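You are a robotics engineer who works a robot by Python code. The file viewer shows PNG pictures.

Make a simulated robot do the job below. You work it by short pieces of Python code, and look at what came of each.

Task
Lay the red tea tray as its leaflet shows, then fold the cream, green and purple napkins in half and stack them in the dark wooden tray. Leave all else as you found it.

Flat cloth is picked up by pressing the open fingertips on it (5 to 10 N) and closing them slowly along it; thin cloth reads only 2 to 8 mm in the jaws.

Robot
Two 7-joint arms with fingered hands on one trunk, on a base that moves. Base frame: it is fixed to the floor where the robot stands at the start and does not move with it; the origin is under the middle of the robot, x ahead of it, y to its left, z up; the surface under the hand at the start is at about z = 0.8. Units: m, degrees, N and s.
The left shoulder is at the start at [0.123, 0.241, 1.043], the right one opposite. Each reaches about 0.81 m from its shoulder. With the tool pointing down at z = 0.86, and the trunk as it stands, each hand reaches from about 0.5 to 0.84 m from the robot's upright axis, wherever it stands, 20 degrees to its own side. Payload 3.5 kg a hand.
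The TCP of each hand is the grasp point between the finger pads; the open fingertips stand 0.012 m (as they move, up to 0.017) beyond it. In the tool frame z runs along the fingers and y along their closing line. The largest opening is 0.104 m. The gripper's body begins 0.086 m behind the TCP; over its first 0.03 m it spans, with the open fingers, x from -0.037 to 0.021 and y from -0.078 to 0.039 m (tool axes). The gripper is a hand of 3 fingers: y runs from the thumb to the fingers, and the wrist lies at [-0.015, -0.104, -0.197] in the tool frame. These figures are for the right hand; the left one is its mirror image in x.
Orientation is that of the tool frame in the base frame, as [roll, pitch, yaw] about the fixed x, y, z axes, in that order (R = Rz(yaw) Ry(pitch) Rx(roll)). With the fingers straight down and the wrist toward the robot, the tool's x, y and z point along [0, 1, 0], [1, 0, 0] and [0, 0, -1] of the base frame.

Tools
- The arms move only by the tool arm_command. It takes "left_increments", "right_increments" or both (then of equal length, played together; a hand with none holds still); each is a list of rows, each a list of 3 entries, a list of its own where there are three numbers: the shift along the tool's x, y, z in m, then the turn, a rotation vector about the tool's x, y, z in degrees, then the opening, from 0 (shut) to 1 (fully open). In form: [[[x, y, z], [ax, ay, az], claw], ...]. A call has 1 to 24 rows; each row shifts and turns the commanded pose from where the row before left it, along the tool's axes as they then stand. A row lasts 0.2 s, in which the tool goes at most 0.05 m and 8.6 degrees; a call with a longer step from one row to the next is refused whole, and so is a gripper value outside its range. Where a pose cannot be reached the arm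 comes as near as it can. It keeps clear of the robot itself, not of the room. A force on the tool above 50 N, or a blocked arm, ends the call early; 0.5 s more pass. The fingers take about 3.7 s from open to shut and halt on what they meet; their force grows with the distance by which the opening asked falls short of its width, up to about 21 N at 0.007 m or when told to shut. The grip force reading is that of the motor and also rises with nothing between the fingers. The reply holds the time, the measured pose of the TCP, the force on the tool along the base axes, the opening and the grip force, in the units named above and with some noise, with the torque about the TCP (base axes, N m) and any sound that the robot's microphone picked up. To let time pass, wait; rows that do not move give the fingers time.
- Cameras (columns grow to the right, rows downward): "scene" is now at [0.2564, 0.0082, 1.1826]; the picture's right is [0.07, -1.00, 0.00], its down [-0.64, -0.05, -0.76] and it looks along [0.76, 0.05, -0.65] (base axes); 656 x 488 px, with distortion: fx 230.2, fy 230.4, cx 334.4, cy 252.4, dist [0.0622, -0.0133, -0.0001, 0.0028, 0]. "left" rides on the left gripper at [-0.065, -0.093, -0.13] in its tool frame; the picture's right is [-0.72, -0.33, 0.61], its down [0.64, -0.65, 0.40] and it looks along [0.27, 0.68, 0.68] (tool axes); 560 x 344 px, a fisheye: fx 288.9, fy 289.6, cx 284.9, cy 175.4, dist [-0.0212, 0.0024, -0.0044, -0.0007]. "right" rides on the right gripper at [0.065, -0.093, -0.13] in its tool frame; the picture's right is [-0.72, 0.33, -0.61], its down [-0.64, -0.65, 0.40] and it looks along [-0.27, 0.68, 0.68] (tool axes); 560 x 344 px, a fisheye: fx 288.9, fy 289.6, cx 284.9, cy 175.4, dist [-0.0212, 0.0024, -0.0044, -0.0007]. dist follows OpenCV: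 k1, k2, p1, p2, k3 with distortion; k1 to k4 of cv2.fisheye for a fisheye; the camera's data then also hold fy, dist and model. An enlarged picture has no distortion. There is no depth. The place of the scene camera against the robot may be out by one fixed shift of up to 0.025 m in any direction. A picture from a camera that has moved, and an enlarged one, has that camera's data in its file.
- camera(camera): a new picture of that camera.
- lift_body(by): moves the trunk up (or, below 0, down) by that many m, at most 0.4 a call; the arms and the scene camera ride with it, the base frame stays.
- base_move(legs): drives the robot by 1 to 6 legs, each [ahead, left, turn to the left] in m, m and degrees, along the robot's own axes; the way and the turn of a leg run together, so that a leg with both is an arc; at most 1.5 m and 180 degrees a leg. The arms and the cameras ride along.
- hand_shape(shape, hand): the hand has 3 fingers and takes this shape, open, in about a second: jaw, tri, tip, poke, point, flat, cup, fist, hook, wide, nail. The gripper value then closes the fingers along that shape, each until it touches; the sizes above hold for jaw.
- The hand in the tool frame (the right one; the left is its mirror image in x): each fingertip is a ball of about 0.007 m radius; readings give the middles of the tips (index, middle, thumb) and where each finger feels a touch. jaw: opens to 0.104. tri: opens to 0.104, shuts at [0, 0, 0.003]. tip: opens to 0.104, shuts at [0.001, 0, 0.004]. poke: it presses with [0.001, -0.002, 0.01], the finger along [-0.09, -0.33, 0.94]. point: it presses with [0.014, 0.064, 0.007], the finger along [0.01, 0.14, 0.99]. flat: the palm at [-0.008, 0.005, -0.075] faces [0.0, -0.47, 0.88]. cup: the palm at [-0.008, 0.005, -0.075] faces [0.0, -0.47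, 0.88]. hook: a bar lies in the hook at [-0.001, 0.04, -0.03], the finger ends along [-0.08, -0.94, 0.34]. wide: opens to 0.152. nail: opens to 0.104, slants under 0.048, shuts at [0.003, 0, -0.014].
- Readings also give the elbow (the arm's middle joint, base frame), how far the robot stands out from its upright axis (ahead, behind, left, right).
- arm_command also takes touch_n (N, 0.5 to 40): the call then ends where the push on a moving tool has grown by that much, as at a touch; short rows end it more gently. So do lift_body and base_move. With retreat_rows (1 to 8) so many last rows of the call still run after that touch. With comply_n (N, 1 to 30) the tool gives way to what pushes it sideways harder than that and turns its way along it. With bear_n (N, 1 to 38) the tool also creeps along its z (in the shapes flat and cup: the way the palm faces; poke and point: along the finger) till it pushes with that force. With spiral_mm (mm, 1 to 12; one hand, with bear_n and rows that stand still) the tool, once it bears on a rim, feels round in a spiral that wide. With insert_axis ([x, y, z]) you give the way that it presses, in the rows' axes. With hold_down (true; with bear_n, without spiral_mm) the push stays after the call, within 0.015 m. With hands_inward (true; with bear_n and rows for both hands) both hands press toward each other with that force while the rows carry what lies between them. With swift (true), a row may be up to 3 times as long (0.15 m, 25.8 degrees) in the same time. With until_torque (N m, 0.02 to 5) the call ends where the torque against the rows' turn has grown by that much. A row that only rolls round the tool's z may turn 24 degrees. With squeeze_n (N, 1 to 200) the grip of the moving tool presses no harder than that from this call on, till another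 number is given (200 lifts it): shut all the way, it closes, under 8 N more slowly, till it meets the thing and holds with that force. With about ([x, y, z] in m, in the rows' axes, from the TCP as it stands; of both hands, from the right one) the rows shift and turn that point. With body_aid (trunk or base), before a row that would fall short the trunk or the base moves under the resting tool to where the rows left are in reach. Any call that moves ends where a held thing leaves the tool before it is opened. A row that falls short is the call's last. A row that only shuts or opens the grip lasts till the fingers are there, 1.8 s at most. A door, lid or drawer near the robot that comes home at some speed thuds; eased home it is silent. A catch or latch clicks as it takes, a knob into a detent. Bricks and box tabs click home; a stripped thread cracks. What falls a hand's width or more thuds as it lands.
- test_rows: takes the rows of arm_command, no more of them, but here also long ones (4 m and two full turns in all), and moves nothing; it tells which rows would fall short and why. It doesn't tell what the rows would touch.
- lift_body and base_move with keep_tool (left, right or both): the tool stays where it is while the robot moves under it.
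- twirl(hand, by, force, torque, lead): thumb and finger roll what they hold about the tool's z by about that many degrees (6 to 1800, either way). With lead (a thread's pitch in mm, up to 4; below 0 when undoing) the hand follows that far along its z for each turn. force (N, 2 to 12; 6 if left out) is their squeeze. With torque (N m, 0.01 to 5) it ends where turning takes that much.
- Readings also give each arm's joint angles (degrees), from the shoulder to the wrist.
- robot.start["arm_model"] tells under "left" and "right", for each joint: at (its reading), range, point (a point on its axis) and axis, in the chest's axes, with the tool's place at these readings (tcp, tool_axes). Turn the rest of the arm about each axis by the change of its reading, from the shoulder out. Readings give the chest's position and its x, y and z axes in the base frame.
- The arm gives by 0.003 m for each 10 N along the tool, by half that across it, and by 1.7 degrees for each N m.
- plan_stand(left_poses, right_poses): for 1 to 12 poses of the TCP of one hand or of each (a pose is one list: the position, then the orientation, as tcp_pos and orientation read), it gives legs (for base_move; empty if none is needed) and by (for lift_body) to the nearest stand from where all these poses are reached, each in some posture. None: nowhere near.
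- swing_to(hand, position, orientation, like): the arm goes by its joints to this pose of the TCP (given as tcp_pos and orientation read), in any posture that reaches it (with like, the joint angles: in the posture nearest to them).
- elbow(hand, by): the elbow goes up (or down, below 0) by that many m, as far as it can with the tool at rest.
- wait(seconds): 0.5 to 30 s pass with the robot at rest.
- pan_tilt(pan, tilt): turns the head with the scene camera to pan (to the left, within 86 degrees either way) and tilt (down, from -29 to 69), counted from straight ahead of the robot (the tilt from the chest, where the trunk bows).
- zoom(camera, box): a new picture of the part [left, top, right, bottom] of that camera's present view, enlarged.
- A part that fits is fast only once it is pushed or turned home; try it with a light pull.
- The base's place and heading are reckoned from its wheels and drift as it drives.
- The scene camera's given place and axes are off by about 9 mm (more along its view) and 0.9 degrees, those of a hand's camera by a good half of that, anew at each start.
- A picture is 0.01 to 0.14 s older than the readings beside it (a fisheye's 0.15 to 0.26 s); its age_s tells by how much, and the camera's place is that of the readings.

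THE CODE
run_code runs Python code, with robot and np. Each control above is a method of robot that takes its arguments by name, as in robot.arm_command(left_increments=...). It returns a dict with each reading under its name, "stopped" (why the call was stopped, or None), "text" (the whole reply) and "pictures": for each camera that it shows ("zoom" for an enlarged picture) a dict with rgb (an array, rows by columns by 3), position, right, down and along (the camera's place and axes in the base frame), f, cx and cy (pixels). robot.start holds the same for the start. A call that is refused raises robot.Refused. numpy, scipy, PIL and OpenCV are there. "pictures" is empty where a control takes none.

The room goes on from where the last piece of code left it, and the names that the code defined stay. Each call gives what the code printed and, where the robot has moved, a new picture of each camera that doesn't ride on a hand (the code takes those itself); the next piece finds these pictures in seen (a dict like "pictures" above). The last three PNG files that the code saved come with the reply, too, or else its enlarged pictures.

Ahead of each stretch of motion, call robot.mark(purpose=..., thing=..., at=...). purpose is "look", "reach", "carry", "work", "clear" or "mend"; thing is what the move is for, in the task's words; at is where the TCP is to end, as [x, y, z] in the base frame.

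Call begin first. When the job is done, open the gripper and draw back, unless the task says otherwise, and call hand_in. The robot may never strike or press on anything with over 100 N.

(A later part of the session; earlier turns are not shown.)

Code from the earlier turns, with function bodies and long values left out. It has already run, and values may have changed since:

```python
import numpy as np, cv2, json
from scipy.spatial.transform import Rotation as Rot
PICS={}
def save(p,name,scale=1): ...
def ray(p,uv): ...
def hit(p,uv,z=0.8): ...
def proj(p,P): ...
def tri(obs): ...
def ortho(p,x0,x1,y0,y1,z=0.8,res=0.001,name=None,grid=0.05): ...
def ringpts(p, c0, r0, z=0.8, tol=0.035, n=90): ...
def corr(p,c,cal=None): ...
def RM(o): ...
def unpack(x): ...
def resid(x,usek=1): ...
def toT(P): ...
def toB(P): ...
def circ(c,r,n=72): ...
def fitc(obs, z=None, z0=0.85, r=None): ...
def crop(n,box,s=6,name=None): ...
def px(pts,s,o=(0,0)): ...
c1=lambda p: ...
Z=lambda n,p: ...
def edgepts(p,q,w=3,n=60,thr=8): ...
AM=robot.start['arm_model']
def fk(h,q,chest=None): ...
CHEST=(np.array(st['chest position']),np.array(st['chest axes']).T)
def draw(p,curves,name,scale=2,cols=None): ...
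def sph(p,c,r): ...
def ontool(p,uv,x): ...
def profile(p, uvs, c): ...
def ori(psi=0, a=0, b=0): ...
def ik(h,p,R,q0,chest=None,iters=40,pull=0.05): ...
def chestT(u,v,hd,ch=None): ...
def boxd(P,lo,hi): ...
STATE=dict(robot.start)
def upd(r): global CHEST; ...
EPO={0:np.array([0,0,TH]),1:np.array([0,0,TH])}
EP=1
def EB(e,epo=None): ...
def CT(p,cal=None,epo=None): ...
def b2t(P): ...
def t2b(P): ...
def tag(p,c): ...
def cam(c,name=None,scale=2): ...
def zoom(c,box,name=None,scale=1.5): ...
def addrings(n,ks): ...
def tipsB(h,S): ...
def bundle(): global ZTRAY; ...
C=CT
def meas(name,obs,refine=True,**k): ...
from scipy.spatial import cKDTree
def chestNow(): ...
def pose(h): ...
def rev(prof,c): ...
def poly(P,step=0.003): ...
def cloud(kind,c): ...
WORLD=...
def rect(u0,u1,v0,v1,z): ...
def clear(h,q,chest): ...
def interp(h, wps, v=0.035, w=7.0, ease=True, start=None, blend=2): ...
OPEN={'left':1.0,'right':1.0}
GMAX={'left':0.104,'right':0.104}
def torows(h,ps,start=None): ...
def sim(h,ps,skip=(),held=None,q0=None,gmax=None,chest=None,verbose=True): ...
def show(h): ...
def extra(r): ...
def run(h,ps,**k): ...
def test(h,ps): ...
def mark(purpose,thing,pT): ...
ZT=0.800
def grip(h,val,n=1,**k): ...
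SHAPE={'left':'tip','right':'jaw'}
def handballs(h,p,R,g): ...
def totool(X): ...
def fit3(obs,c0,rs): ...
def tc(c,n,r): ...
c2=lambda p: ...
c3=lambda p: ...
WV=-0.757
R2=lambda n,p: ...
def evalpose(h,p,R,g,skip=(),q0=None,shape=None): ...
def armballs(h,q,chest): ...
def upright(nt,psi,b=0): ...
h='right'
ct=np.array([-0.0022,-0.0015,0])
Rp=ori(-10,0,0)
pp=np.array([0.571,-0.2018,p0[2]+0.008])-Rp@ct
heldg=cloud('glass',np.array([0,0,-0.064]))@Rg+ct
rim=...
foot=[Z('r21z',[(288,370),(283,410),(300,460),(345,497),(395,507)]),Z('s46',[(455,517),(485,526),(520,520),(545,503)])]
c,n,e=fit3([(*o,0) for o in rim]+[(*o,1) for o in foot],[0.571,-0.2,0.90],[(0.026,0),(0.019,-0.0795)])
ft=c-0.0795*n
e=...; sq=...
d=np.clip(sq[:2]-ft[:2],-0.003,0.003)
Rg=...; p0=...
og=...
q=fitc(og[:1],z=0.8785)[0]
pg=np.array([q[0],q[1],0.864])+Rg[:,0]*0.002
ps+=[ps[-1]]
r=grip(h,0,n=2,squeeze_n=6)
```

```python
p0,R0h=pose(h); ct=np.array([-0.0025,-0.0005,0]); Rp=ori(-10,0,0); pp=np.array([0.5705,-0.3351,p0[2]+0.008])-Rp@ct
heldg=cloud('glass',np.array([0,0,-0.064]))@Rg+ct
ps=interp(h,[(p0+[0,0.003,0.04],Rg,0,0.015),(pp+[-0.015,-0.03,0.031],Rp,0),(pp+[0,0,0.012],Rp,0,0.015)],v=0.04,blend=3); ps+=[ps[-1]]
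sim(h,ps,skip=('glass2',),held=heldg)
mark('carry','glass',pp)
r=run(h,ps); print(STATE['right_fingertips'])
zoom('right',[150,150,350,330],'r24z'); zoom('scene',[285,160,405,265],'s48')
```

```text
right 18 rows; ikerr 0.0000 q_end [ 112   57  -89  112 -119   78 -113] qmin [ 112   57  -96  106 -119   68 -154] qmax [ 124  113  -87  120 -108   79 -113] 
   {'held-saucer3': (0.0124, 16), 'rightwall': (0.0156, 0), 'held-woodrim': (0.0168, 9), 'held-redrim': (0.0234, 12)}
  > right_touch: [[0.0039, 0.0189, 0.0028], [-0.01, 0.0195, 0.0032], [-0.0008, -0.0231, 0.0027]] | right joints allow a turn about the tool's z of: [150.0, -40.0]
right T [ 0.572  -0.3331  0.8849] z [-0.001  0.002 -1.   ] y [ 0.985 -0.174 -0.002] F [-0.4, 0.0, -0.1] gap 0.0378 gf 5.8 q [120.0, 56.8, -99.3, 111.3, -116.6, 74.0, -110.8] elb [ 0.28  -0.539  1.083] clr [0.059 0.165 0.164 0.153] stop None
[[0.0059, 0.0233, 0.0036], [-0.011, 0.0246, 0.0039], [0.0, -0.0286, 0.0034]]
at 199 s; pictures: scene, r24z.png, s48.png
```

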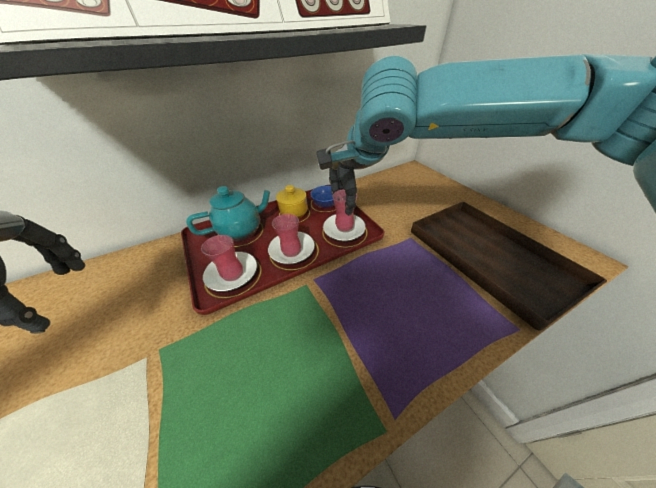

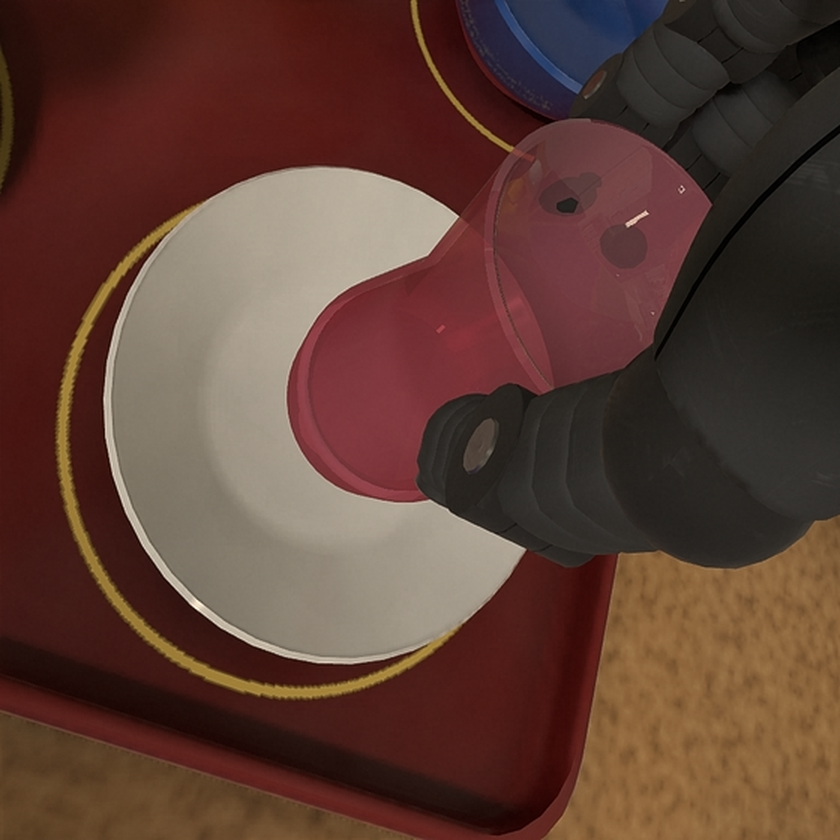

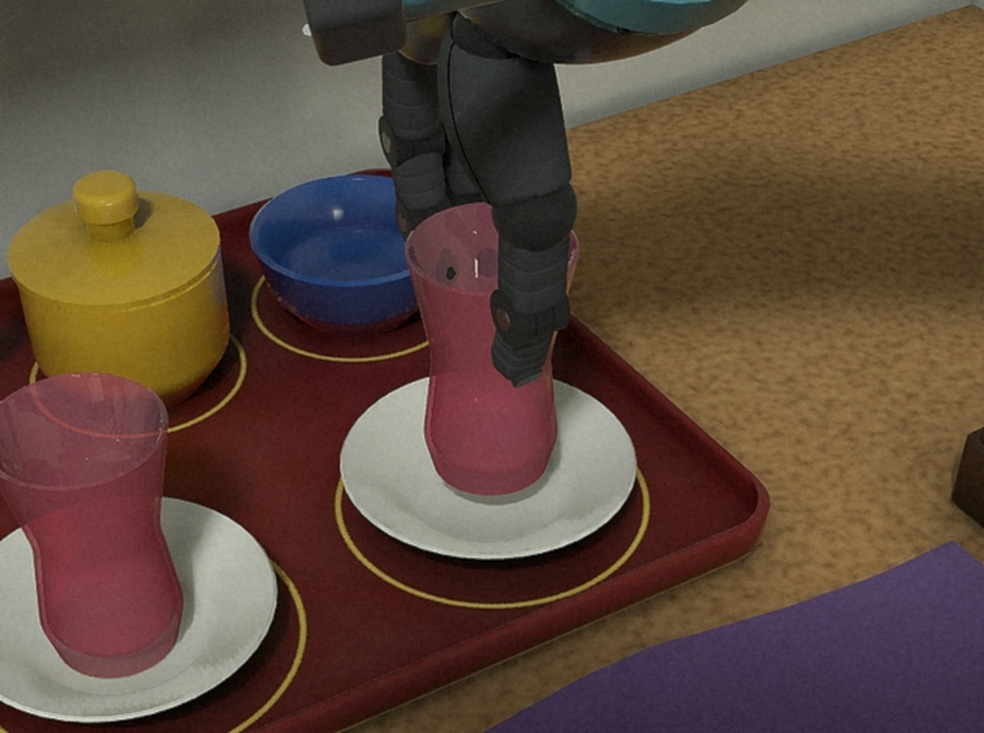

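```python
rim=[Z('r24z',[(485,240),(503,162),(540,127),(575,118),(645,142),(710,207),(503,325),(538,388)]),Z('s48',[(405,250),(425,218),(485,202),(579,245),(430,283),(485,294)])]
foot=[Z('r24z',[(292,370),(287,402),(303,455),(350,494),(400,502)]),Z('s48',[(445,483),(485,495),(520,490),(543,474)])]
c,n,e=fit3([(*o,0) for o in rim]+[(*o,1) for o in foot],[0.571,-0.335,0.90],[(0.026,0),(0.019,-0.0795)]); ft=c-0.0795*n; print(c,n,np.degrees(np.arccos(n[2])),e,'foot',ft)
sq,e=fitc([Z('r24z',[(104,400),(130,290),(205,201),(320,166),(410,188),(130,520),(220,630),(340,664),(450,630),(520,558)]),Z('s48',[(340,463),(370,403),(420,379),(560,381),(637,463),(600,527),(490,559),(380,527)])],z0=0.82); print(sq,e)
p0,R0h=pose(h); d=np.clip(sq[:2]-ft[:2],-0.003,0.003); print(d)
r=run(h,interp(h,[(p0+np.r_[d,-0.004],None,0),(p0+np.r_[d,-0.02],None,0)],v=0.003,blend=1),touch_n=3); print(pose(h)[0]-p0)
if r['stopped']:
    mark('clear','glass',[0.55,-0.30,0.93]); r=grip(h,0.47); WORLD['glass2']=('glass',[sq[0],sq[1],0.808])
ortho(C('s4'),0.18,0.56,-0.52,0.38,z=0.801,res=0.0007,name='o4',grid=0.05); ortho(C('s19'),0.18,0.56,-0.70,0.2,z=0.801,res=0.0007,name='o5',grid=0.05)
print('left floor things',hit(C('s4'),px([(100,780),(0,745),(65,790),(0,870)],2),0.0))
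```

```text
[ 0.5722 -0.3365  0.8999] [0.0272 0.0041 0.9996] 1.5757341009476358 0.0005151144541618962 foot [ 0.5701 -0.3368  0.8204]
[ 0.5711 -0.334   0.8205  0.0494] 0.0007512878991346425
[0.001  0.0028]
  > right_touch: [[0.0042, 0.0194, 0.0024], [-0.0112, 0.0188, 0.003], [-0.002, -0.0228, 0.0018]] | right joints allow a turn about the tool's z of: [150.0, -40.0] | stopped in row 7 (right hand): the force on the tool changed by as much as was asked; the commanded pose now lies on the row's line, as far along as the tool got
right T [ 0.5728 -0.3306  0.8715] z [-0.001  0.004 -1.   ] y [ 0.985 -0.174 -0.002] F [-0.4, 0.5, 0.8] gap 0.0381 gf 6.2 q [118.3, 56.5, -99.7, 111.5, -118.5, 73.0, -109.4] elb [ 0.282 -0.538  1.077] clr [0.064 0.164 0.165 0.14 ] stop stopped in row 7 (right hand): the force on the tool changed by as much as was asked; the commanded pose now lies on the row's line, as far along as the tool got
[ 0.0009  0.0025 -0.0134]
  > left_mean force: [-0.56, 0.24, -0.83] | right_mean force: [-0.44, 0.2, 0.64] | right joints allow a turn about the tool's z of: [150.0, -40.0]
right T [ 0.5728 -0.3306  0.8714] z [-0.001  0.004 -1.   ] y [ 0.985 -0.174 -0.002] F [-0.5, 0.1, 0.4] gap 0.0697 gf 0.0 q [118.3, 56.5, -99.7, 111.5, -118.5, 73.0, -109.4] elb [ 0.282 -0.538  1.077] clr [0.064 0.164 0.165 0.14 ] stop None
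  tips [[0.0061, 0.0418, 0.0046], [-0.0124, 0.0415, 0.0042], [-0.0002, -0.0435, 0.0026]]
left floor things [[0.5345 1.2253 0.    ]
 [0.6098 1.5209 0.    ]
 [0.5162 1.2853 0.    ]
 [0.3768 1.2917 0.    ]]
at 202 s; pictures: scene, o4.png, o5.png
```

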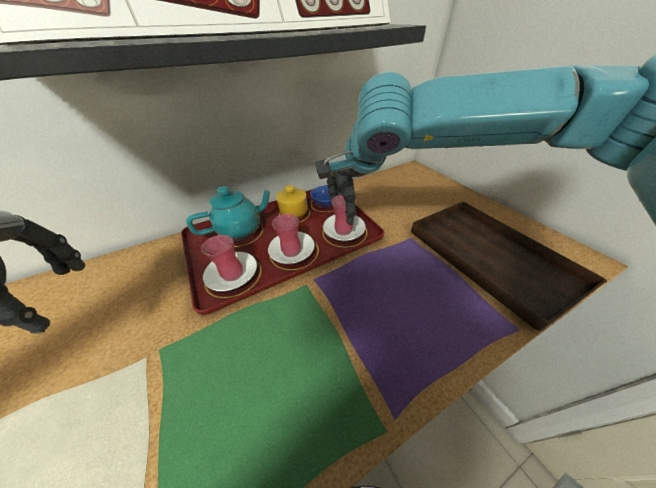

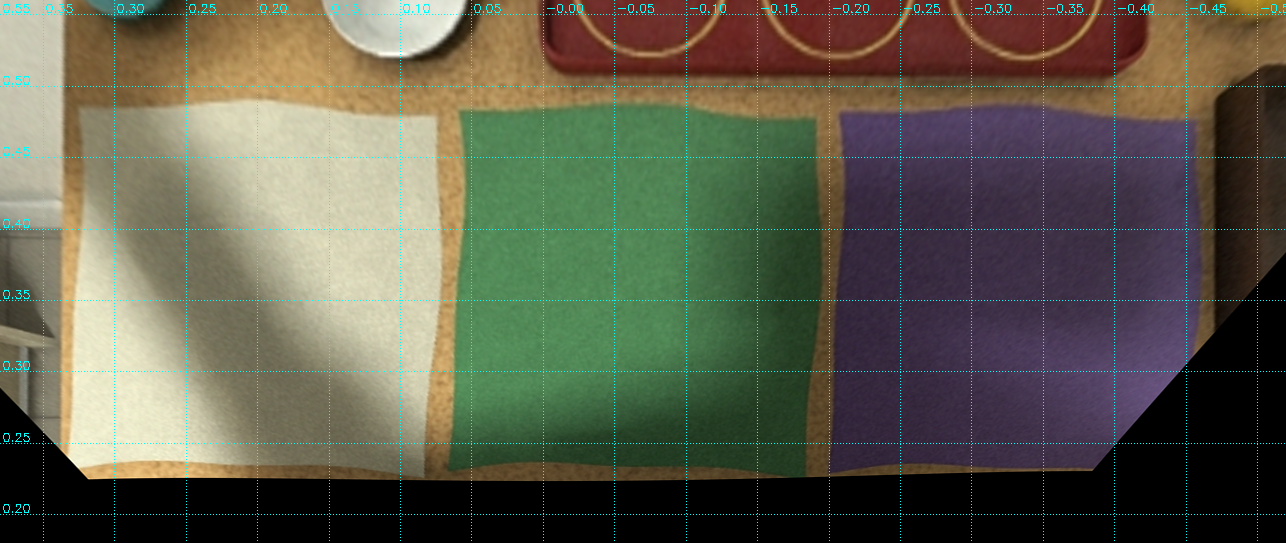

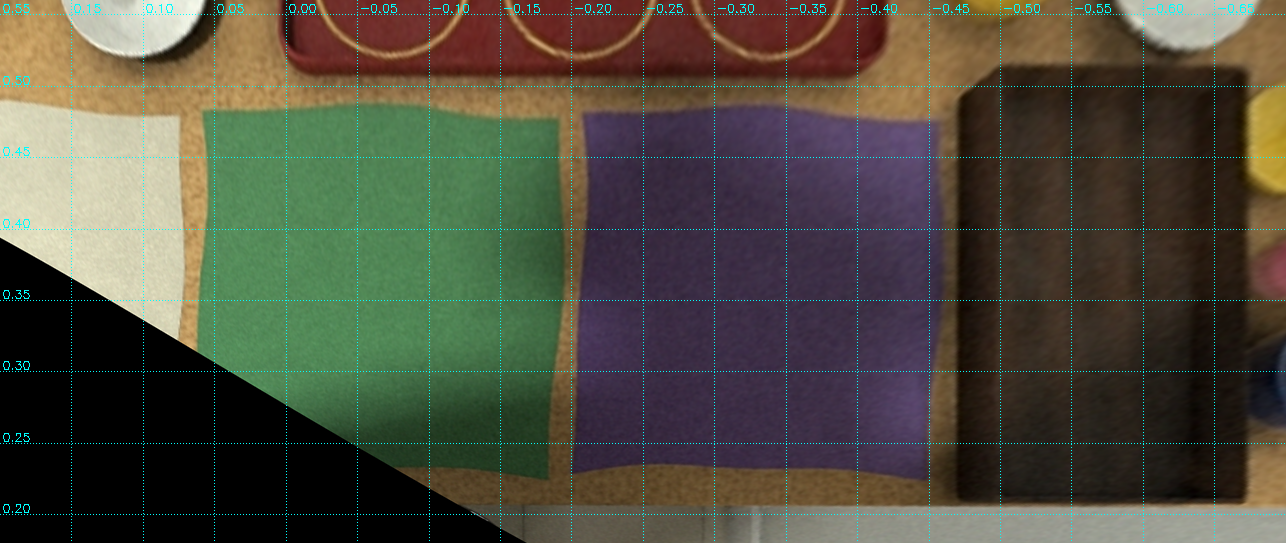

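```python
def Rz(a): return Rot.from_euler('z',a,degrees=True).as_matrix()
TOE=10; DD=0.093
def pair(c,psi,a=0,d=None,toe=None):
    d=DD if d is None else d; toe=TOE if toe is None else toe
    Rw=Rz(psi)@Rot.from_euler('y',-a,degrees=True).as_matrix()
    return {'left':(np.array(c)+Rw@[0,d,0],Rw@ori(-toe,0,0)),'right':(np.array(c)+Rw@[0,-d,0],Rw@ori(toe,0,0))}
rp=STATE['robot x, y, heading']; Rb=Rz(rp[2]); CH0=((CHEST[0]-[rp[0],rp[1],0])@Rb,Rb.T@CHEST[1]); print(CH0[0],rp,b2t([rp[0],rp[1],0]))
def evalpair(stn,PP,q0=None,g=0.01,lab=''):
    ch=chestT(*stn,ch=CH0); q0=q0 or {k:STATE[k+'_joint angles'] for k in('left','right')}; out={};B={};s=lab
    for k in ('left','right'):
        p,R=PP[k]; q,ep,er=ik(k,p,R,q0[k],ch,iters=50,pull=0.02); out[k]=q
        A,ra=armballs(k,q,ch); Hh,rh=handballs(k,p,R,g); P=np.r_[A,Hh]; r_=np.r_[ra,rh]; B[k]=(P,r_)
        d={'shelf':clear(k,q,ch)[0],'rw':(P[:,1]-WV-r_).min()}
        for n in ('glass1','glass2','glass3'): d[n]=(cKDTree(cloud('glass',np.array(WORLD[n][1]))).query(P)[0]-r_).min()
        m=min(d,key=d.get); s+=' %s %s e%.3f %s %.3f |'%(k[0],np.round(q).astype(int),ep+er*0.003,m,d[m])
    D=np.linalg.norm(B['left'][0][:,None]-B['right'][0][None],axis=2)-B['left'][1][:,None]-B['right'][1][None]
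    print(s,'arms %.3f'%D.min()); return out
SH=dict(SHAPE); SHAPE.update(left='jaw',right='jaw')
for stn in [(-0.04,-0.05,-50),(-0.04,0.0,-55),(-0.05,-0.1,-45),(-0.04,0.02,-62),(-0.04,-0.04,-60)]:
    print(stn); q=evalpair(stn,pair([0.352,-0.645,0.925],-90,10),lab=' start'); q=evalpair(stn,pair([0.352,-0.52,0.83],-90,35),q,lab=' end  ')
    q=evalpair((stn[0],stn[1]+0.27,stn[2]),pair([0.356,-0.331,0.81],-90,0),q,lab=' purple')
for stn in [(-0.2,0.2,0),(-0.16,0.2,0),(-0.22,0.1,0)]:
    print(stn); q=evalpair(stn,pair([0.358,0.2,0.81],0,0),lab=' cream'); q=evalpair(stn,pair([0.358,0.2,0.95],0,0),q,lab=' lift ')
SHAPE.update(SH)
```

```text
[ 0.0996 -0.0036  1.0492] [0.0008, -0.062, 23.6] [-0.0245 -0.0582  0.    ]
(-0.04, -0.05, -50)
 start l [109  -9 -58  11  84 -58 -37] e0.004 shelf 0.050 | r [ 124   24 -102   94 -121   93  -81] e0.000 rw 0.071 | arms 0.034
 end   l [ 66  35 -50  94  63 -31 -12] e0.000 glass1 0.023 | r [ 123   -6 -126  107 -125  110  -39] e0.000 glass2 0.212 | arms 0.036
 purple l [ 96  -1 -59  27  74 -61 -29] e0.000 glass2 0.057 | r [ 121   20 -115   95 -115   79  -69] e0.000 glass3 0.214 | arms 0.036
(-0.04, 0.0, -55)
 start l [110  -9 -57   3  84 -54 -41] e0.029 shelf 0.062 | r [ 121   16 -101   78 -122   85  -92] e0.000 rw 0.071 | arms 0.025
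 end   l [ 169  -22   -7    3  133 -114 -171] e1.373 glass2 0.126 | r [ 118   -3 -122   99 -137  106  -51] e0.000 glass2 0.212 | arms 0.126
 purple l [ 169  -22  -53    3   86 -107 -171] e1.146 glass2 0.078 | r [ 115   14 -110   80 -117   76  -82] e0.000 glass3 0.214 | arms 0.126
(-0.05, -0.1, -45)
 start l [105  -1 -62  35  83 -60 -26] e0.000 shelf 0.049 | r [ 126   27 -103  105 -118  100  -72] e0.000 rw 0.071 | arms 0.036
 end   l [ 71  39 -60  97  69 -26 -11] e0.000 glass1 0.025 | r [ 127  -12 -128  109 -112  110  -29] e0.000 rw 0.208 | arms 0.036
 purple l [ 95   4 -68  43  80 -61 -22] e0.000 glass2 0.057 | r [ 125   20 -120  105 -112   82  -57] e0.000 glass3 0.214 | arms 0.036
(-0.04, 0.02, -62)
 start l [111  -1 -57   4  84 -56 -40] e0.016 shelf 0.056 | r [ 119    3 -100   60 -121   78 -101] e0.000 rw 0.071 | arms 0.029
 end   l [ 169  -22  -19    3  121 -114 -171] e1.338 glass2 0.126 | r [ 116  -10 -121   88 -140   99  -58] e0.000 glass2 0.212 | arms 0.126
 purple l [ 169  -22  -59    3   80  -93 -171] e1.203 glass2 0.078 | r [ 112    1 -107   62 -116   72  -93] e0.000 glass3 0.214 | arms 0.126
(-0.04, -0.04, -60)
 start l [102  18 -62  49  78 -61 -16] e0.000 shelf 0.049 | r [ 122    7 -101   77 -120   87  -89] e0.000 rw 0.071 | arms 0.036
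 end   l [ 66  54 -57 103  57 -22   6] e0.000 glass1 0.007 | r [ 118  -14 -121   94 -133  107  -50] e0.000 glass2 0.212 | arms 0.036
 purple l [ 93  23 -68  54  79 -60 -14] e0.000 glass2 0.057 | r [ 115    5 -109   79 -116   78  -80] e0.000 glass3 0.214 | arms 0.036
(-0.2, 0.2, 0)
 cream l [ 89  36 -77 116  45 -84  67] e0.000 shelf 0.330 | r [ 110   34 -102  115 -128   70 -100] e0.000 glass1 0.208 | arms 0.036
 lift  l [108  34 -71 112  64 -93  64] e0.000 shelf 0.271 | r [ 125   34  -92  112 -107   78 -110] e0.000 shelf 0.177 | arms 0.036
(-0.16, 0.2, 0)
 cream l [ 89  38 -78 125  44 -88  73] e0.000 shelf 0.330 | r [ 111   36 -102  124 -130   75  -94] e0.000 glass1 0.208 | arms 0.036
 lift  l [109  36 -72 121  67 -95  71] e0.000 shelf 0.271 | r [ 126   36  -91  121 -107   82 -103] e0.000 shelf 0.177 | arms 0.036
(-0.22, 0.1, 0)
 cream l [ 86  51 -71 115  50 -74  53] e0.000 shelf 0.330 | r [ 110   15 -101   99 -125   71  -97] e0.000 glass1 0.208 | arms 0.036
 lift  l [104  49 -66 112  68 -87  49] e0.000 shelf 0.271 | r [ 125   15  -93   95 -108   79 -107] e0.000 shelf 0.177 | arms 0.036
at 202 s; pictures: none, as the robot has not moved
```

```python
GL=cKDTree(np.vstack([cloud('glass',np.array(WORLD[n][1])) for n in ('glass1','glass2','glass3')]))
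def pair(c,psi,a=0,d=None,toe=(8,12)):
    d=DD if d is None else d
    Rw=Rz(psi)@Rot.from_euler('y',-a,degrees=True).as_matrix()
    return {'left':(np.array(c)+Rw@[0,d,0],Rw@ori(-toe[0],0,0)),'right':(np.array(c)+Rw@[0,-d,0],Rw@ori(toe[1],0,0))}
QS={'left':np.array([95,20,-68,70,70,-55,0.]),'right':np.array([120,15,-105,90,-120,90,-75.])}
def score(stn,seq):
    ch0=stn; q=dict(QS); res=[]
    for dv,PP in seq:
        ch=chestT(stn[0],stn[1]+dv,stn[2],ch=CH0); row=[]
        for k in ('left','right'):
            p,R=PP[k]; qq,ep,er=ik(k,p,R,QS[k],ch,iters=20,pull=0.0); A,ra=armballs(k,qq,ch)
            rg=np.array(AM[k]['range']); m=np.minimum(qq-rg[:,0],rg[:,1]-qq).min()
            row+=[m if ep<0.002 else -1,(GL.query(A)[0]-ra).min(),(A[:,1]-WV-ra).min()]
        res.append(row)
    return np.min(res,0)
seq=[(0,pair([0.352,-0.645,0.925],-90,25)),(0,pair([0.352,-0.52,0.83],-90,28))]
out=[]
for hd in (-45,-52,-60,-68):
    for u in (-0.04,-0.08,-0.12):
        for v in (0.05,0.0,-0.05,-0.1):
            s=score((u,v,hd),seq); out.append((min(s[0],s[3]),(u,v,hd),s))
for m,stn,s in sorted(out,key=lambda a:-min(a[0],a[2][1]*250))[:14]: print(stn,s.round(3))
```

```text
(-0.12, -0.05, -52) [22.921  0.047  0.104 12.25   0.216  0.104]
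(-0.08, 0.0, -60) [37.381  0.046  0.104 11.984  0.216  0.104]
(-0.08, -0.05, -52) [35.969  0.047  0.104  8.157  0.216  0.104]
(-0.08, -0.05, -60) [47.232  0.044  0.104  7.456  0.216  0.104]
(-0.12, -0.1, -52) [46.703  0.047  0.104  6.696  0.216  0.104]
(-0.04, 0.0, -52) [18.53   0.027  0.104 10.704  0.216  0.104]
(-0.04, 0.0, -68) [42.732  0.025  0.104  7.61   0.216  0.104]
(-0.04, 0.05, -68) [43.024  0.024  0.104 10.745  0.216  0.104]
(-0.04, 0.0, -60) [42.364  0.017  0.104 15.837  0.216  0.104]
(-0.04, -0.05, -60) [39.932  0.016  0.104  9.579  0.216  0.104]
(-0.04, -0.1, -60) [30.435  0.027  0.104  3.892  0.216  0.104]
(-0.04, -0.05, -52) [37.827  0.014  0.104  4.392  0.216  0.104]
(-0.04, -0.05, -68) [32.839  0.04   0.104  3.414  0.216  0.104]
(-0.08, -0.1, -52) [45.49   0.043  0.104  2.783  0.216  0.104]
at 202 s; pictures: none, as the robot has not moved
```

```python
import inspect
def baseT():
    x,y,hd=STATE['robot x, y, heading']; p=b2t([x,y,0]); return np.array([p[0],p[1],hd-np.degrees(EPO[EP][2])])
def leg(tgt):
    b=baseT(); th=tgt[2]-b[2]; d=Rz(-(b[2]+th/2))@np.array([tgt[0]-b[0],tgt[1]-b[1],0]); t=np.radians(th)/2
    s=1 if abs(t)<1e-6 else np.sin(t)/t
    return [round(float(d[0]/s),4),round(float(d[1]/s),4),round(float(th),2)]
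print(baseT(), leg((-0.2,0.2,0)))
p,R=pose('right'); top=p+[-0.005,0,0.066]
ps=interp('right',[(p+[0,0,0.04],None,None,0.02),(top,None,None,0.02)])
sim('right',ps,skip=('glass2','saucer3'))
mark('clear','right glass',top)
run('right',ps)
a=zoom('scene',[180,130,480,353],'chk')
```

```text
[-0.0245 -0.0582  0.1611] [-0.1751, 0.2585, -0.16]
right 5 rows; ikerr 0.0000 q_end [ 124   56  -95  110 -111   80 -114] qmin [ 119   56  -99  110 -117   74 -114] qmax [ 124   56  -95  111 -111   80 -110] 
   {}
  > right joints allow a turn about the tool's z of: [130.0, -40.0]
right T [ 0.5672 -0.3307  0.9378] z [-0.001  0.004 -1.   ] y [ 0.985 -0.174 -0.002] F [-0.4, 0.4, -0.2] gap 0.07 gf 0.0 q [124.5, 56.1, -94.9, 110.2, -110.6, 79.8, -114.2] elb [ 0.279 -0.536  1.1  ] clr [0.04  0.169 0.166 0.204] stop None
at 203 s; pictures: scene, chk.png
```

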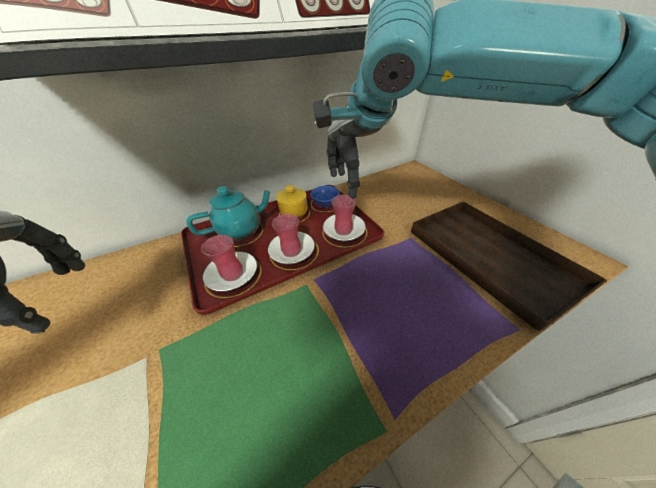

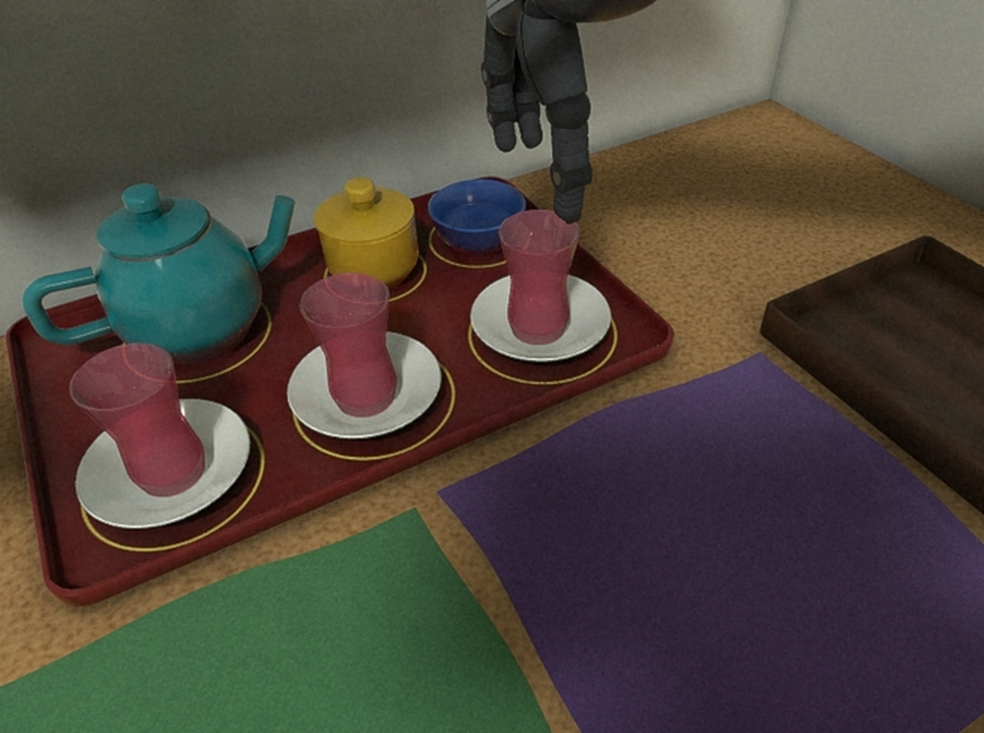

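```python
PICS['s0']=cam('scene')
z1=zoom('scene',[140,240,460,478],'zg',1.5)
z2=zoom('scene',[300,180,640,433],'zp',1.5)
print([k for k in PICS][-8:])
ortho(C('zp'),0.18,0.53,-0.68,-0.17,z=0.801,res=0.0005,name='op')
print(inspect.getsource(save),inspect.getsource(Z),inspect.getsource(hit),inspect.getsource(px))
```

```text
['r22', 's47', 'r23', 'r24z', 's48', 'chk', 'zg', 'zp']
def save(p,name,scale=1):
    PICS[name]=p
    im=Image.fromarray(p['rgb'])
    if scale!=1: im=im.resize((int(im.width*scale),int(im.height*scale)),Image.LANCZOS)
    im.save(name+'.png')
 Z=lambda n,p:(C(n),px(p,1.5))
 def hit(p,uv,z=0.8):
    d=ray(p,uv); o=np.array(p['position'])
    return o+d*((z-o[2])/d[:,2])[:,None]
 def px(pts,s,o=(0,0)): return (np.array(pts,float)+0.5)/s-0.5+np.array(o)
at 203 s; pictures: zg.png, zp.png, op.png
```

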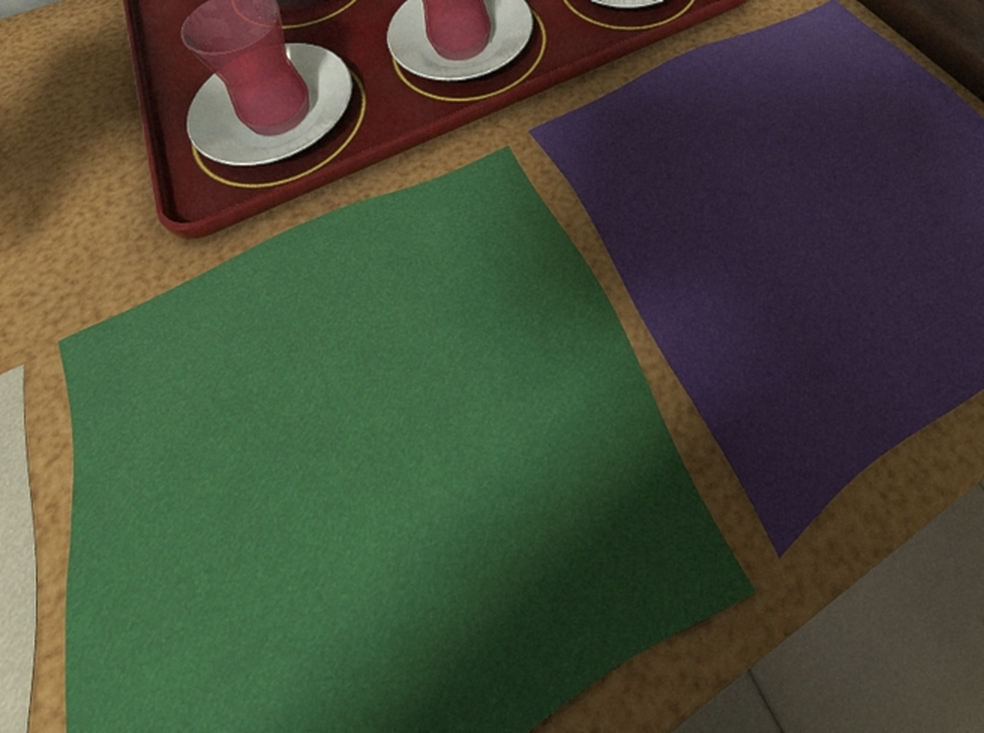

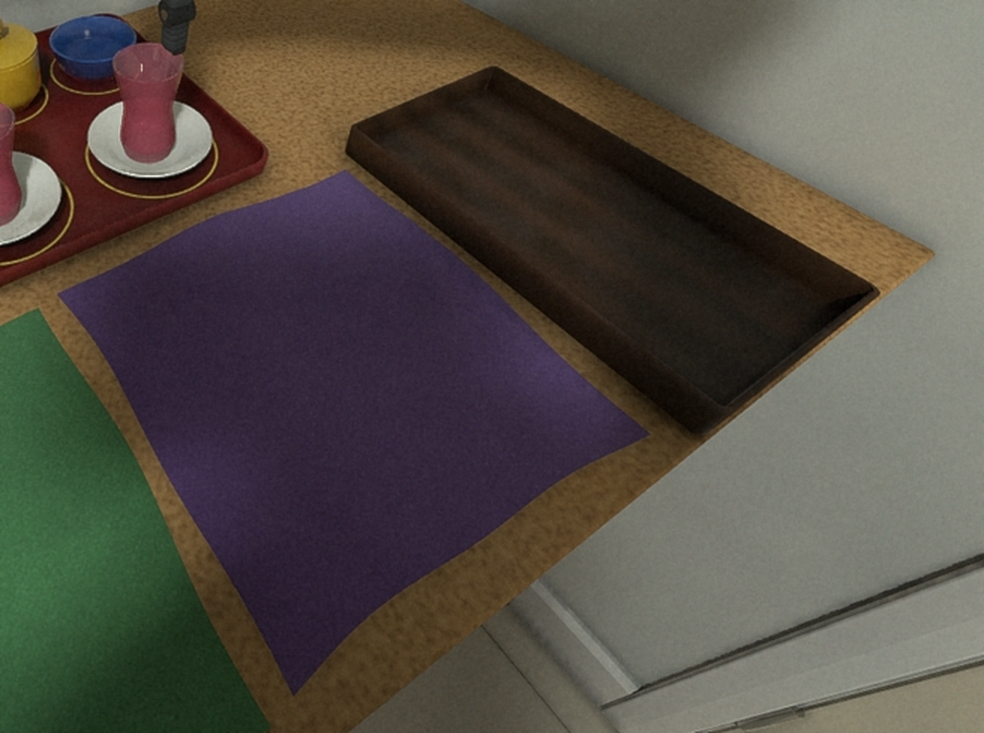

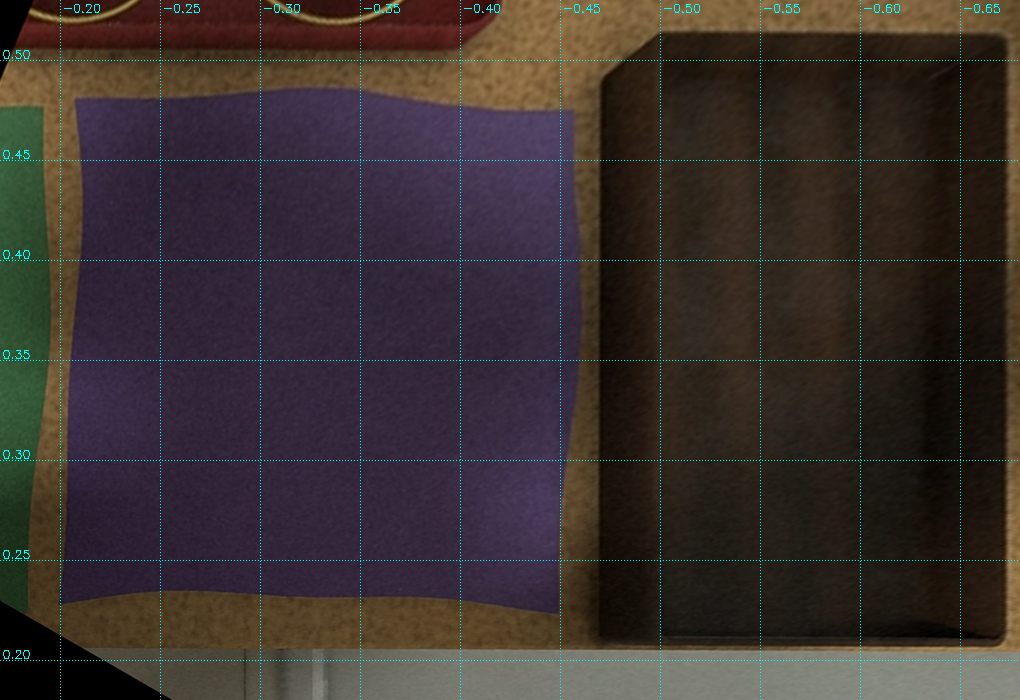

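```python
LM={}
for n,pt in dict(gFL=(59,342),gFR=(509,147),gNR=(754,594),cFR=(22,365),pFL=(529,131),pNL=(779,558)).items(): LM[n]=hit(*Z('zg',[pt]),0.801)[0]
for n,pt in dict(pFL2=(58,294),pFR=(347,170),pNR=(648,434),pNL2=(293,695)).items(): LM[n]=hit(*Z('zp',[pt]),0.801)[0]
LM['tNR']=hit(*Z('zp',[(935,254)]),0.80)[0]
for n,pt in dict(wFL=(352,125),wFR=(494,66),wNR=(880,291),wNL=(727,412)).items(): LM[n]=hit(*Z('zp',[pt]),0.823)[0]
for k,v in LM.items(): print(k,v.round(4))
PP=pair((0.358,0.2015,0.815),-1.6)
for st in [(-0.2,0.2,0),(-0.2,0.15,0),(-0.2,0.1,0),(-0.22,0.15,0),(-0.18,0.1,5),(-0.2,0.2,-10),(-0.2,0.25,-15)]:
    evalpair(st,PP,lab=str(st))
print(QS)
```

```text
gFL [0.4818 0.0581 0.801 ]
gFR [ 0.4754 -0.1916  0.801 ]
gNR [ 0.2237 -0.1828  0.801 ]
cFR [0.4783 0.0748 0.801 ]
pFL [ 0.4802 -0.2077  0.801 ]
pNL [ 0.228  -0.1993  0.801 ]
pFL2 [ 0.4802 -0.2079  0.801 ]
pFR [ 0.4737 -0.4575  0.801 ]
pNR [ 0.2238 -0.4482  0.801 ]
pNL2 [ 0.2283 -0.1995  0.801 ]
tNR [ 0.2046 -0.7399  0.8   ]
wFL [ 0.4956 -0.4766  0.823 ]
wFR [ 0.4932 -0.6377  0.823 ]
wNR [ 0.2082 -0.637   0.823 ]
wNL [ 0.2095 -0.4756  0.823 ]
(-0.2, 0.2, 0) l [ 90  36 -77 115  45 -84  67] e0.000 shelf 0.327 | r [ 111   34 -101  116 -127   71 -100] e0.000 glass1 0.212 | arms 0.036
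(-0.2, 0.15, 0) l [ 88  45 -74 118  47 -80  62] e0.000 shelf 0.327 | r [ 111   25 -101  111 -127   73  -96] e0.000 glass1 0.212 | arms 0.036
(-0.2, 0.1, 0) l [ 86  53 -71 119  50 -76  56] e0.000 shelf 0.327 | r [ 112   15 -101  104 -125   74  -93] e0.000 glass1 0.212 | arms 0.036
(-0.22, 0.15, 0) l [ 88  43 -74 113  48 -79  59] e0.000 shelf 0.327 | r [ 111   24 -101  106 -126   71  -99] e0.000 glass1 0.212 | arms 0.036
(-0.18, 0.1, 5) l [ 87  47 -73 119  49 -77  56] e0.000 shelf 0.327 | r [ 112   23 -102  114 -127   78  -87] e0.000 glass1 0.212 | arms 0.036
(-0.2, 0.2, -10) l [ 87  52 -74 126  46 -85  71] e0.000 shelf 0.327 | r [ 111   19 -100  103 -124   66 -106] e0.000 glass1 0.212 | arms 0.036
(-0.2, 0.25, -15) l [ 88  51 -75 127  44 -90  78] e0.000 shelf 0.327 | r [ 110   19 -100  101 -122   62 -114] e0.000 glass1 0.212 | arms 0.036
{'left': array([ 95.,  20., -68.,  70.,  70., -55.,   0.]), 'right': array([ 120.,   15., -105.,   90., -120.,   90.,  -75.])}
at 203 s; pictures: none, as the robot has not moved
```

```python
mark('reach','cream napkin',(0.358,0.2015,0.815))
r=upd(robot.base_move(legs=[leg((-0.2,0.17,0))])); extra(r); print(baseT(),r['stopped'])
r=upd(robot.pan_tilt(pan=0,tilt=45))
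for h in ('left','right'):
    r=upd(robot.hand_shape(shape='jaw',hand=h)); extra(r); SHAPE[h]='jaw';GMAX[h]=0.104;OPEN[h]=1; show(h); print(STATE[h+'_fingertips'])
EPO[2]=EPO[1].copy(); EP=2
cam('scene','s50')
zoom('scene',[180,100,480,323],'zc',1.5)
ortho(C('s50'),0.18,0.55,-0.25,0.36,z=0.801,res=0.0006,name='oc')
```

```text
[-0.2024  0.1615 -0.4389] None
left T [0.3565 0.3233 0.9307] z [-0.001  0.005 -1.   ] y [ 0.985 -0.173 -0.002] F [0.0, 0.4, -1.0] gap 0.0968 gf 0.1 q [100.0, 44.4, -64.8, 118.0, 62.8, -91.9, 57.2] elb [0.156 0.596 1.029] clr [0.299 0.379 1.004 0.174] stop None
[[-0.0065, 0.0588, 0.0026], [0.0107, 0.0583, 0.0037], [-0.0005, -0.0588, 0.0015]]
right T [ 0.3922 -0.1072  0.9373] z [-0.001  0.004 -1.   ] y [ 0.983 -0.181 -0.002] F [-0.5, 0.2, 0.0] gap 0.0968 gf 0.2 q [124.5, 56.1, -95.0, 110.3, -110.6, 79.8, -114.0] elb [ 0.102 -0.312  1.1  ] clr [0.149 0.345 0.391 0.204] stop None
[[0.006, 0.0571, 0.0027], [-0.0114, 0.0578, 0.0041], [0.0005, -0.0593, 0.0026]]
at 211 s; pictures: scene, s50.png, zc.png, oc.png
```

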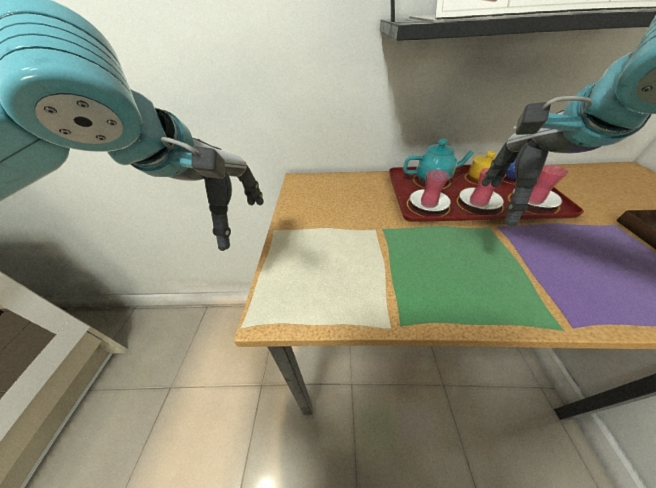

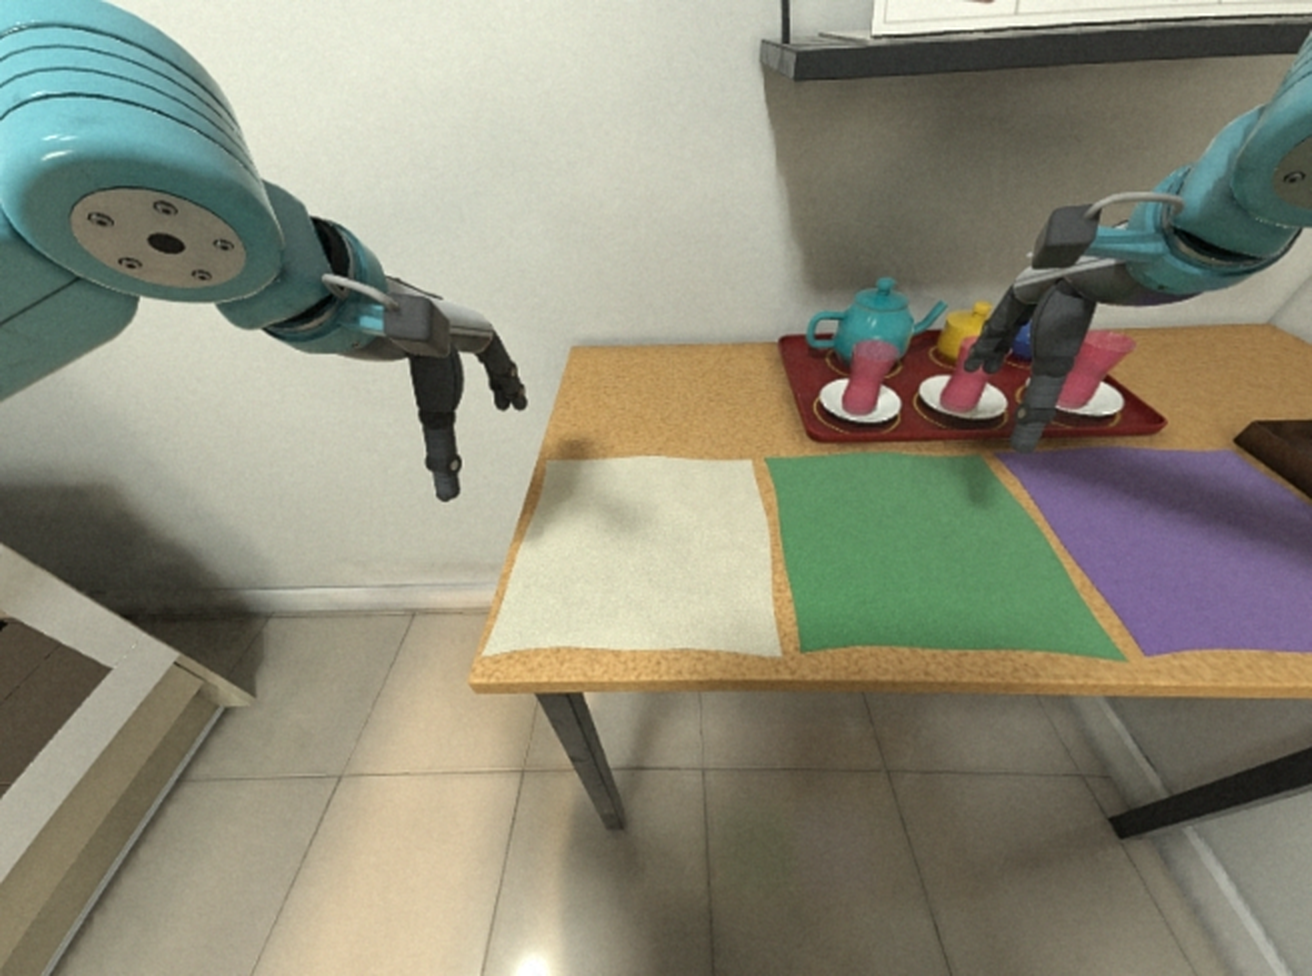

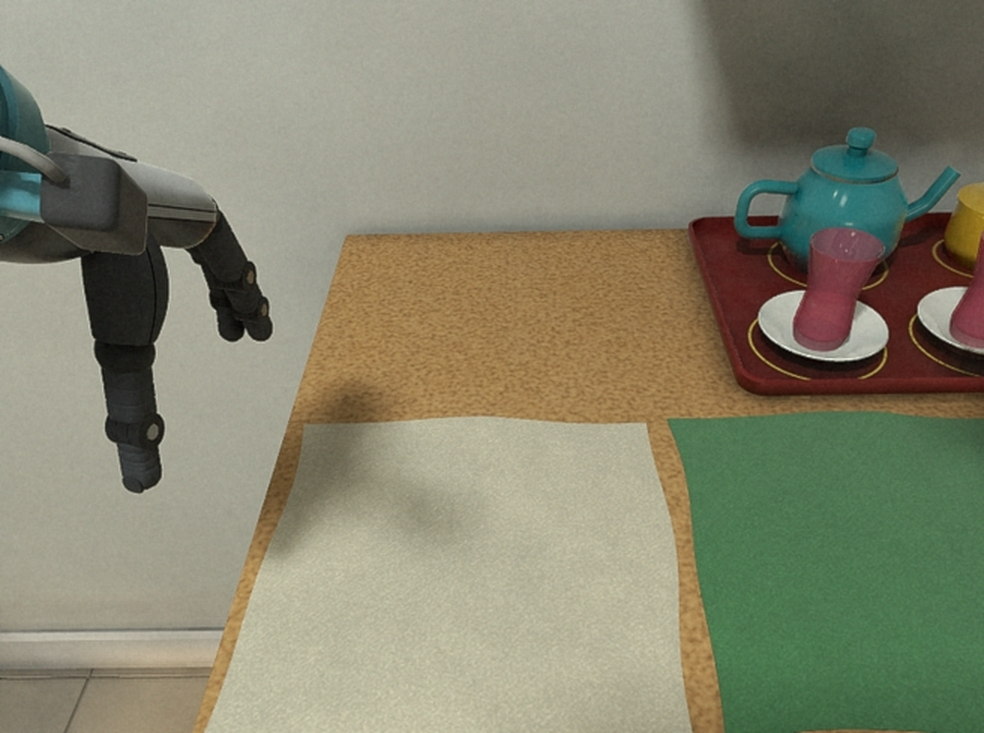

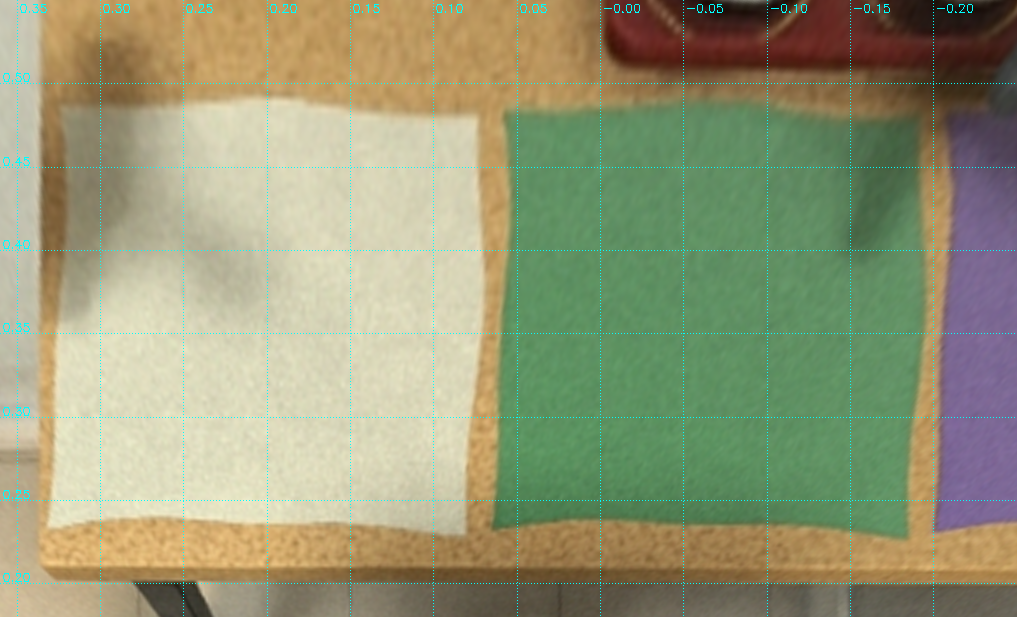

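```python
zoom('scene',[225,200,425,349],'zc',1.5)
zoom('scene',[370,190,600,361],'zg2',1.5)
def corner(name,pt,scale=1.5,w=5):
    g=cv2.cvtColor(PICS[name]['rgb'],cv2.COLOR_RGB2LAB).astype('f')
    return px([pt],scale)[0]
```

```text
at 214 s; pictures: zc.png, zg2.png
```

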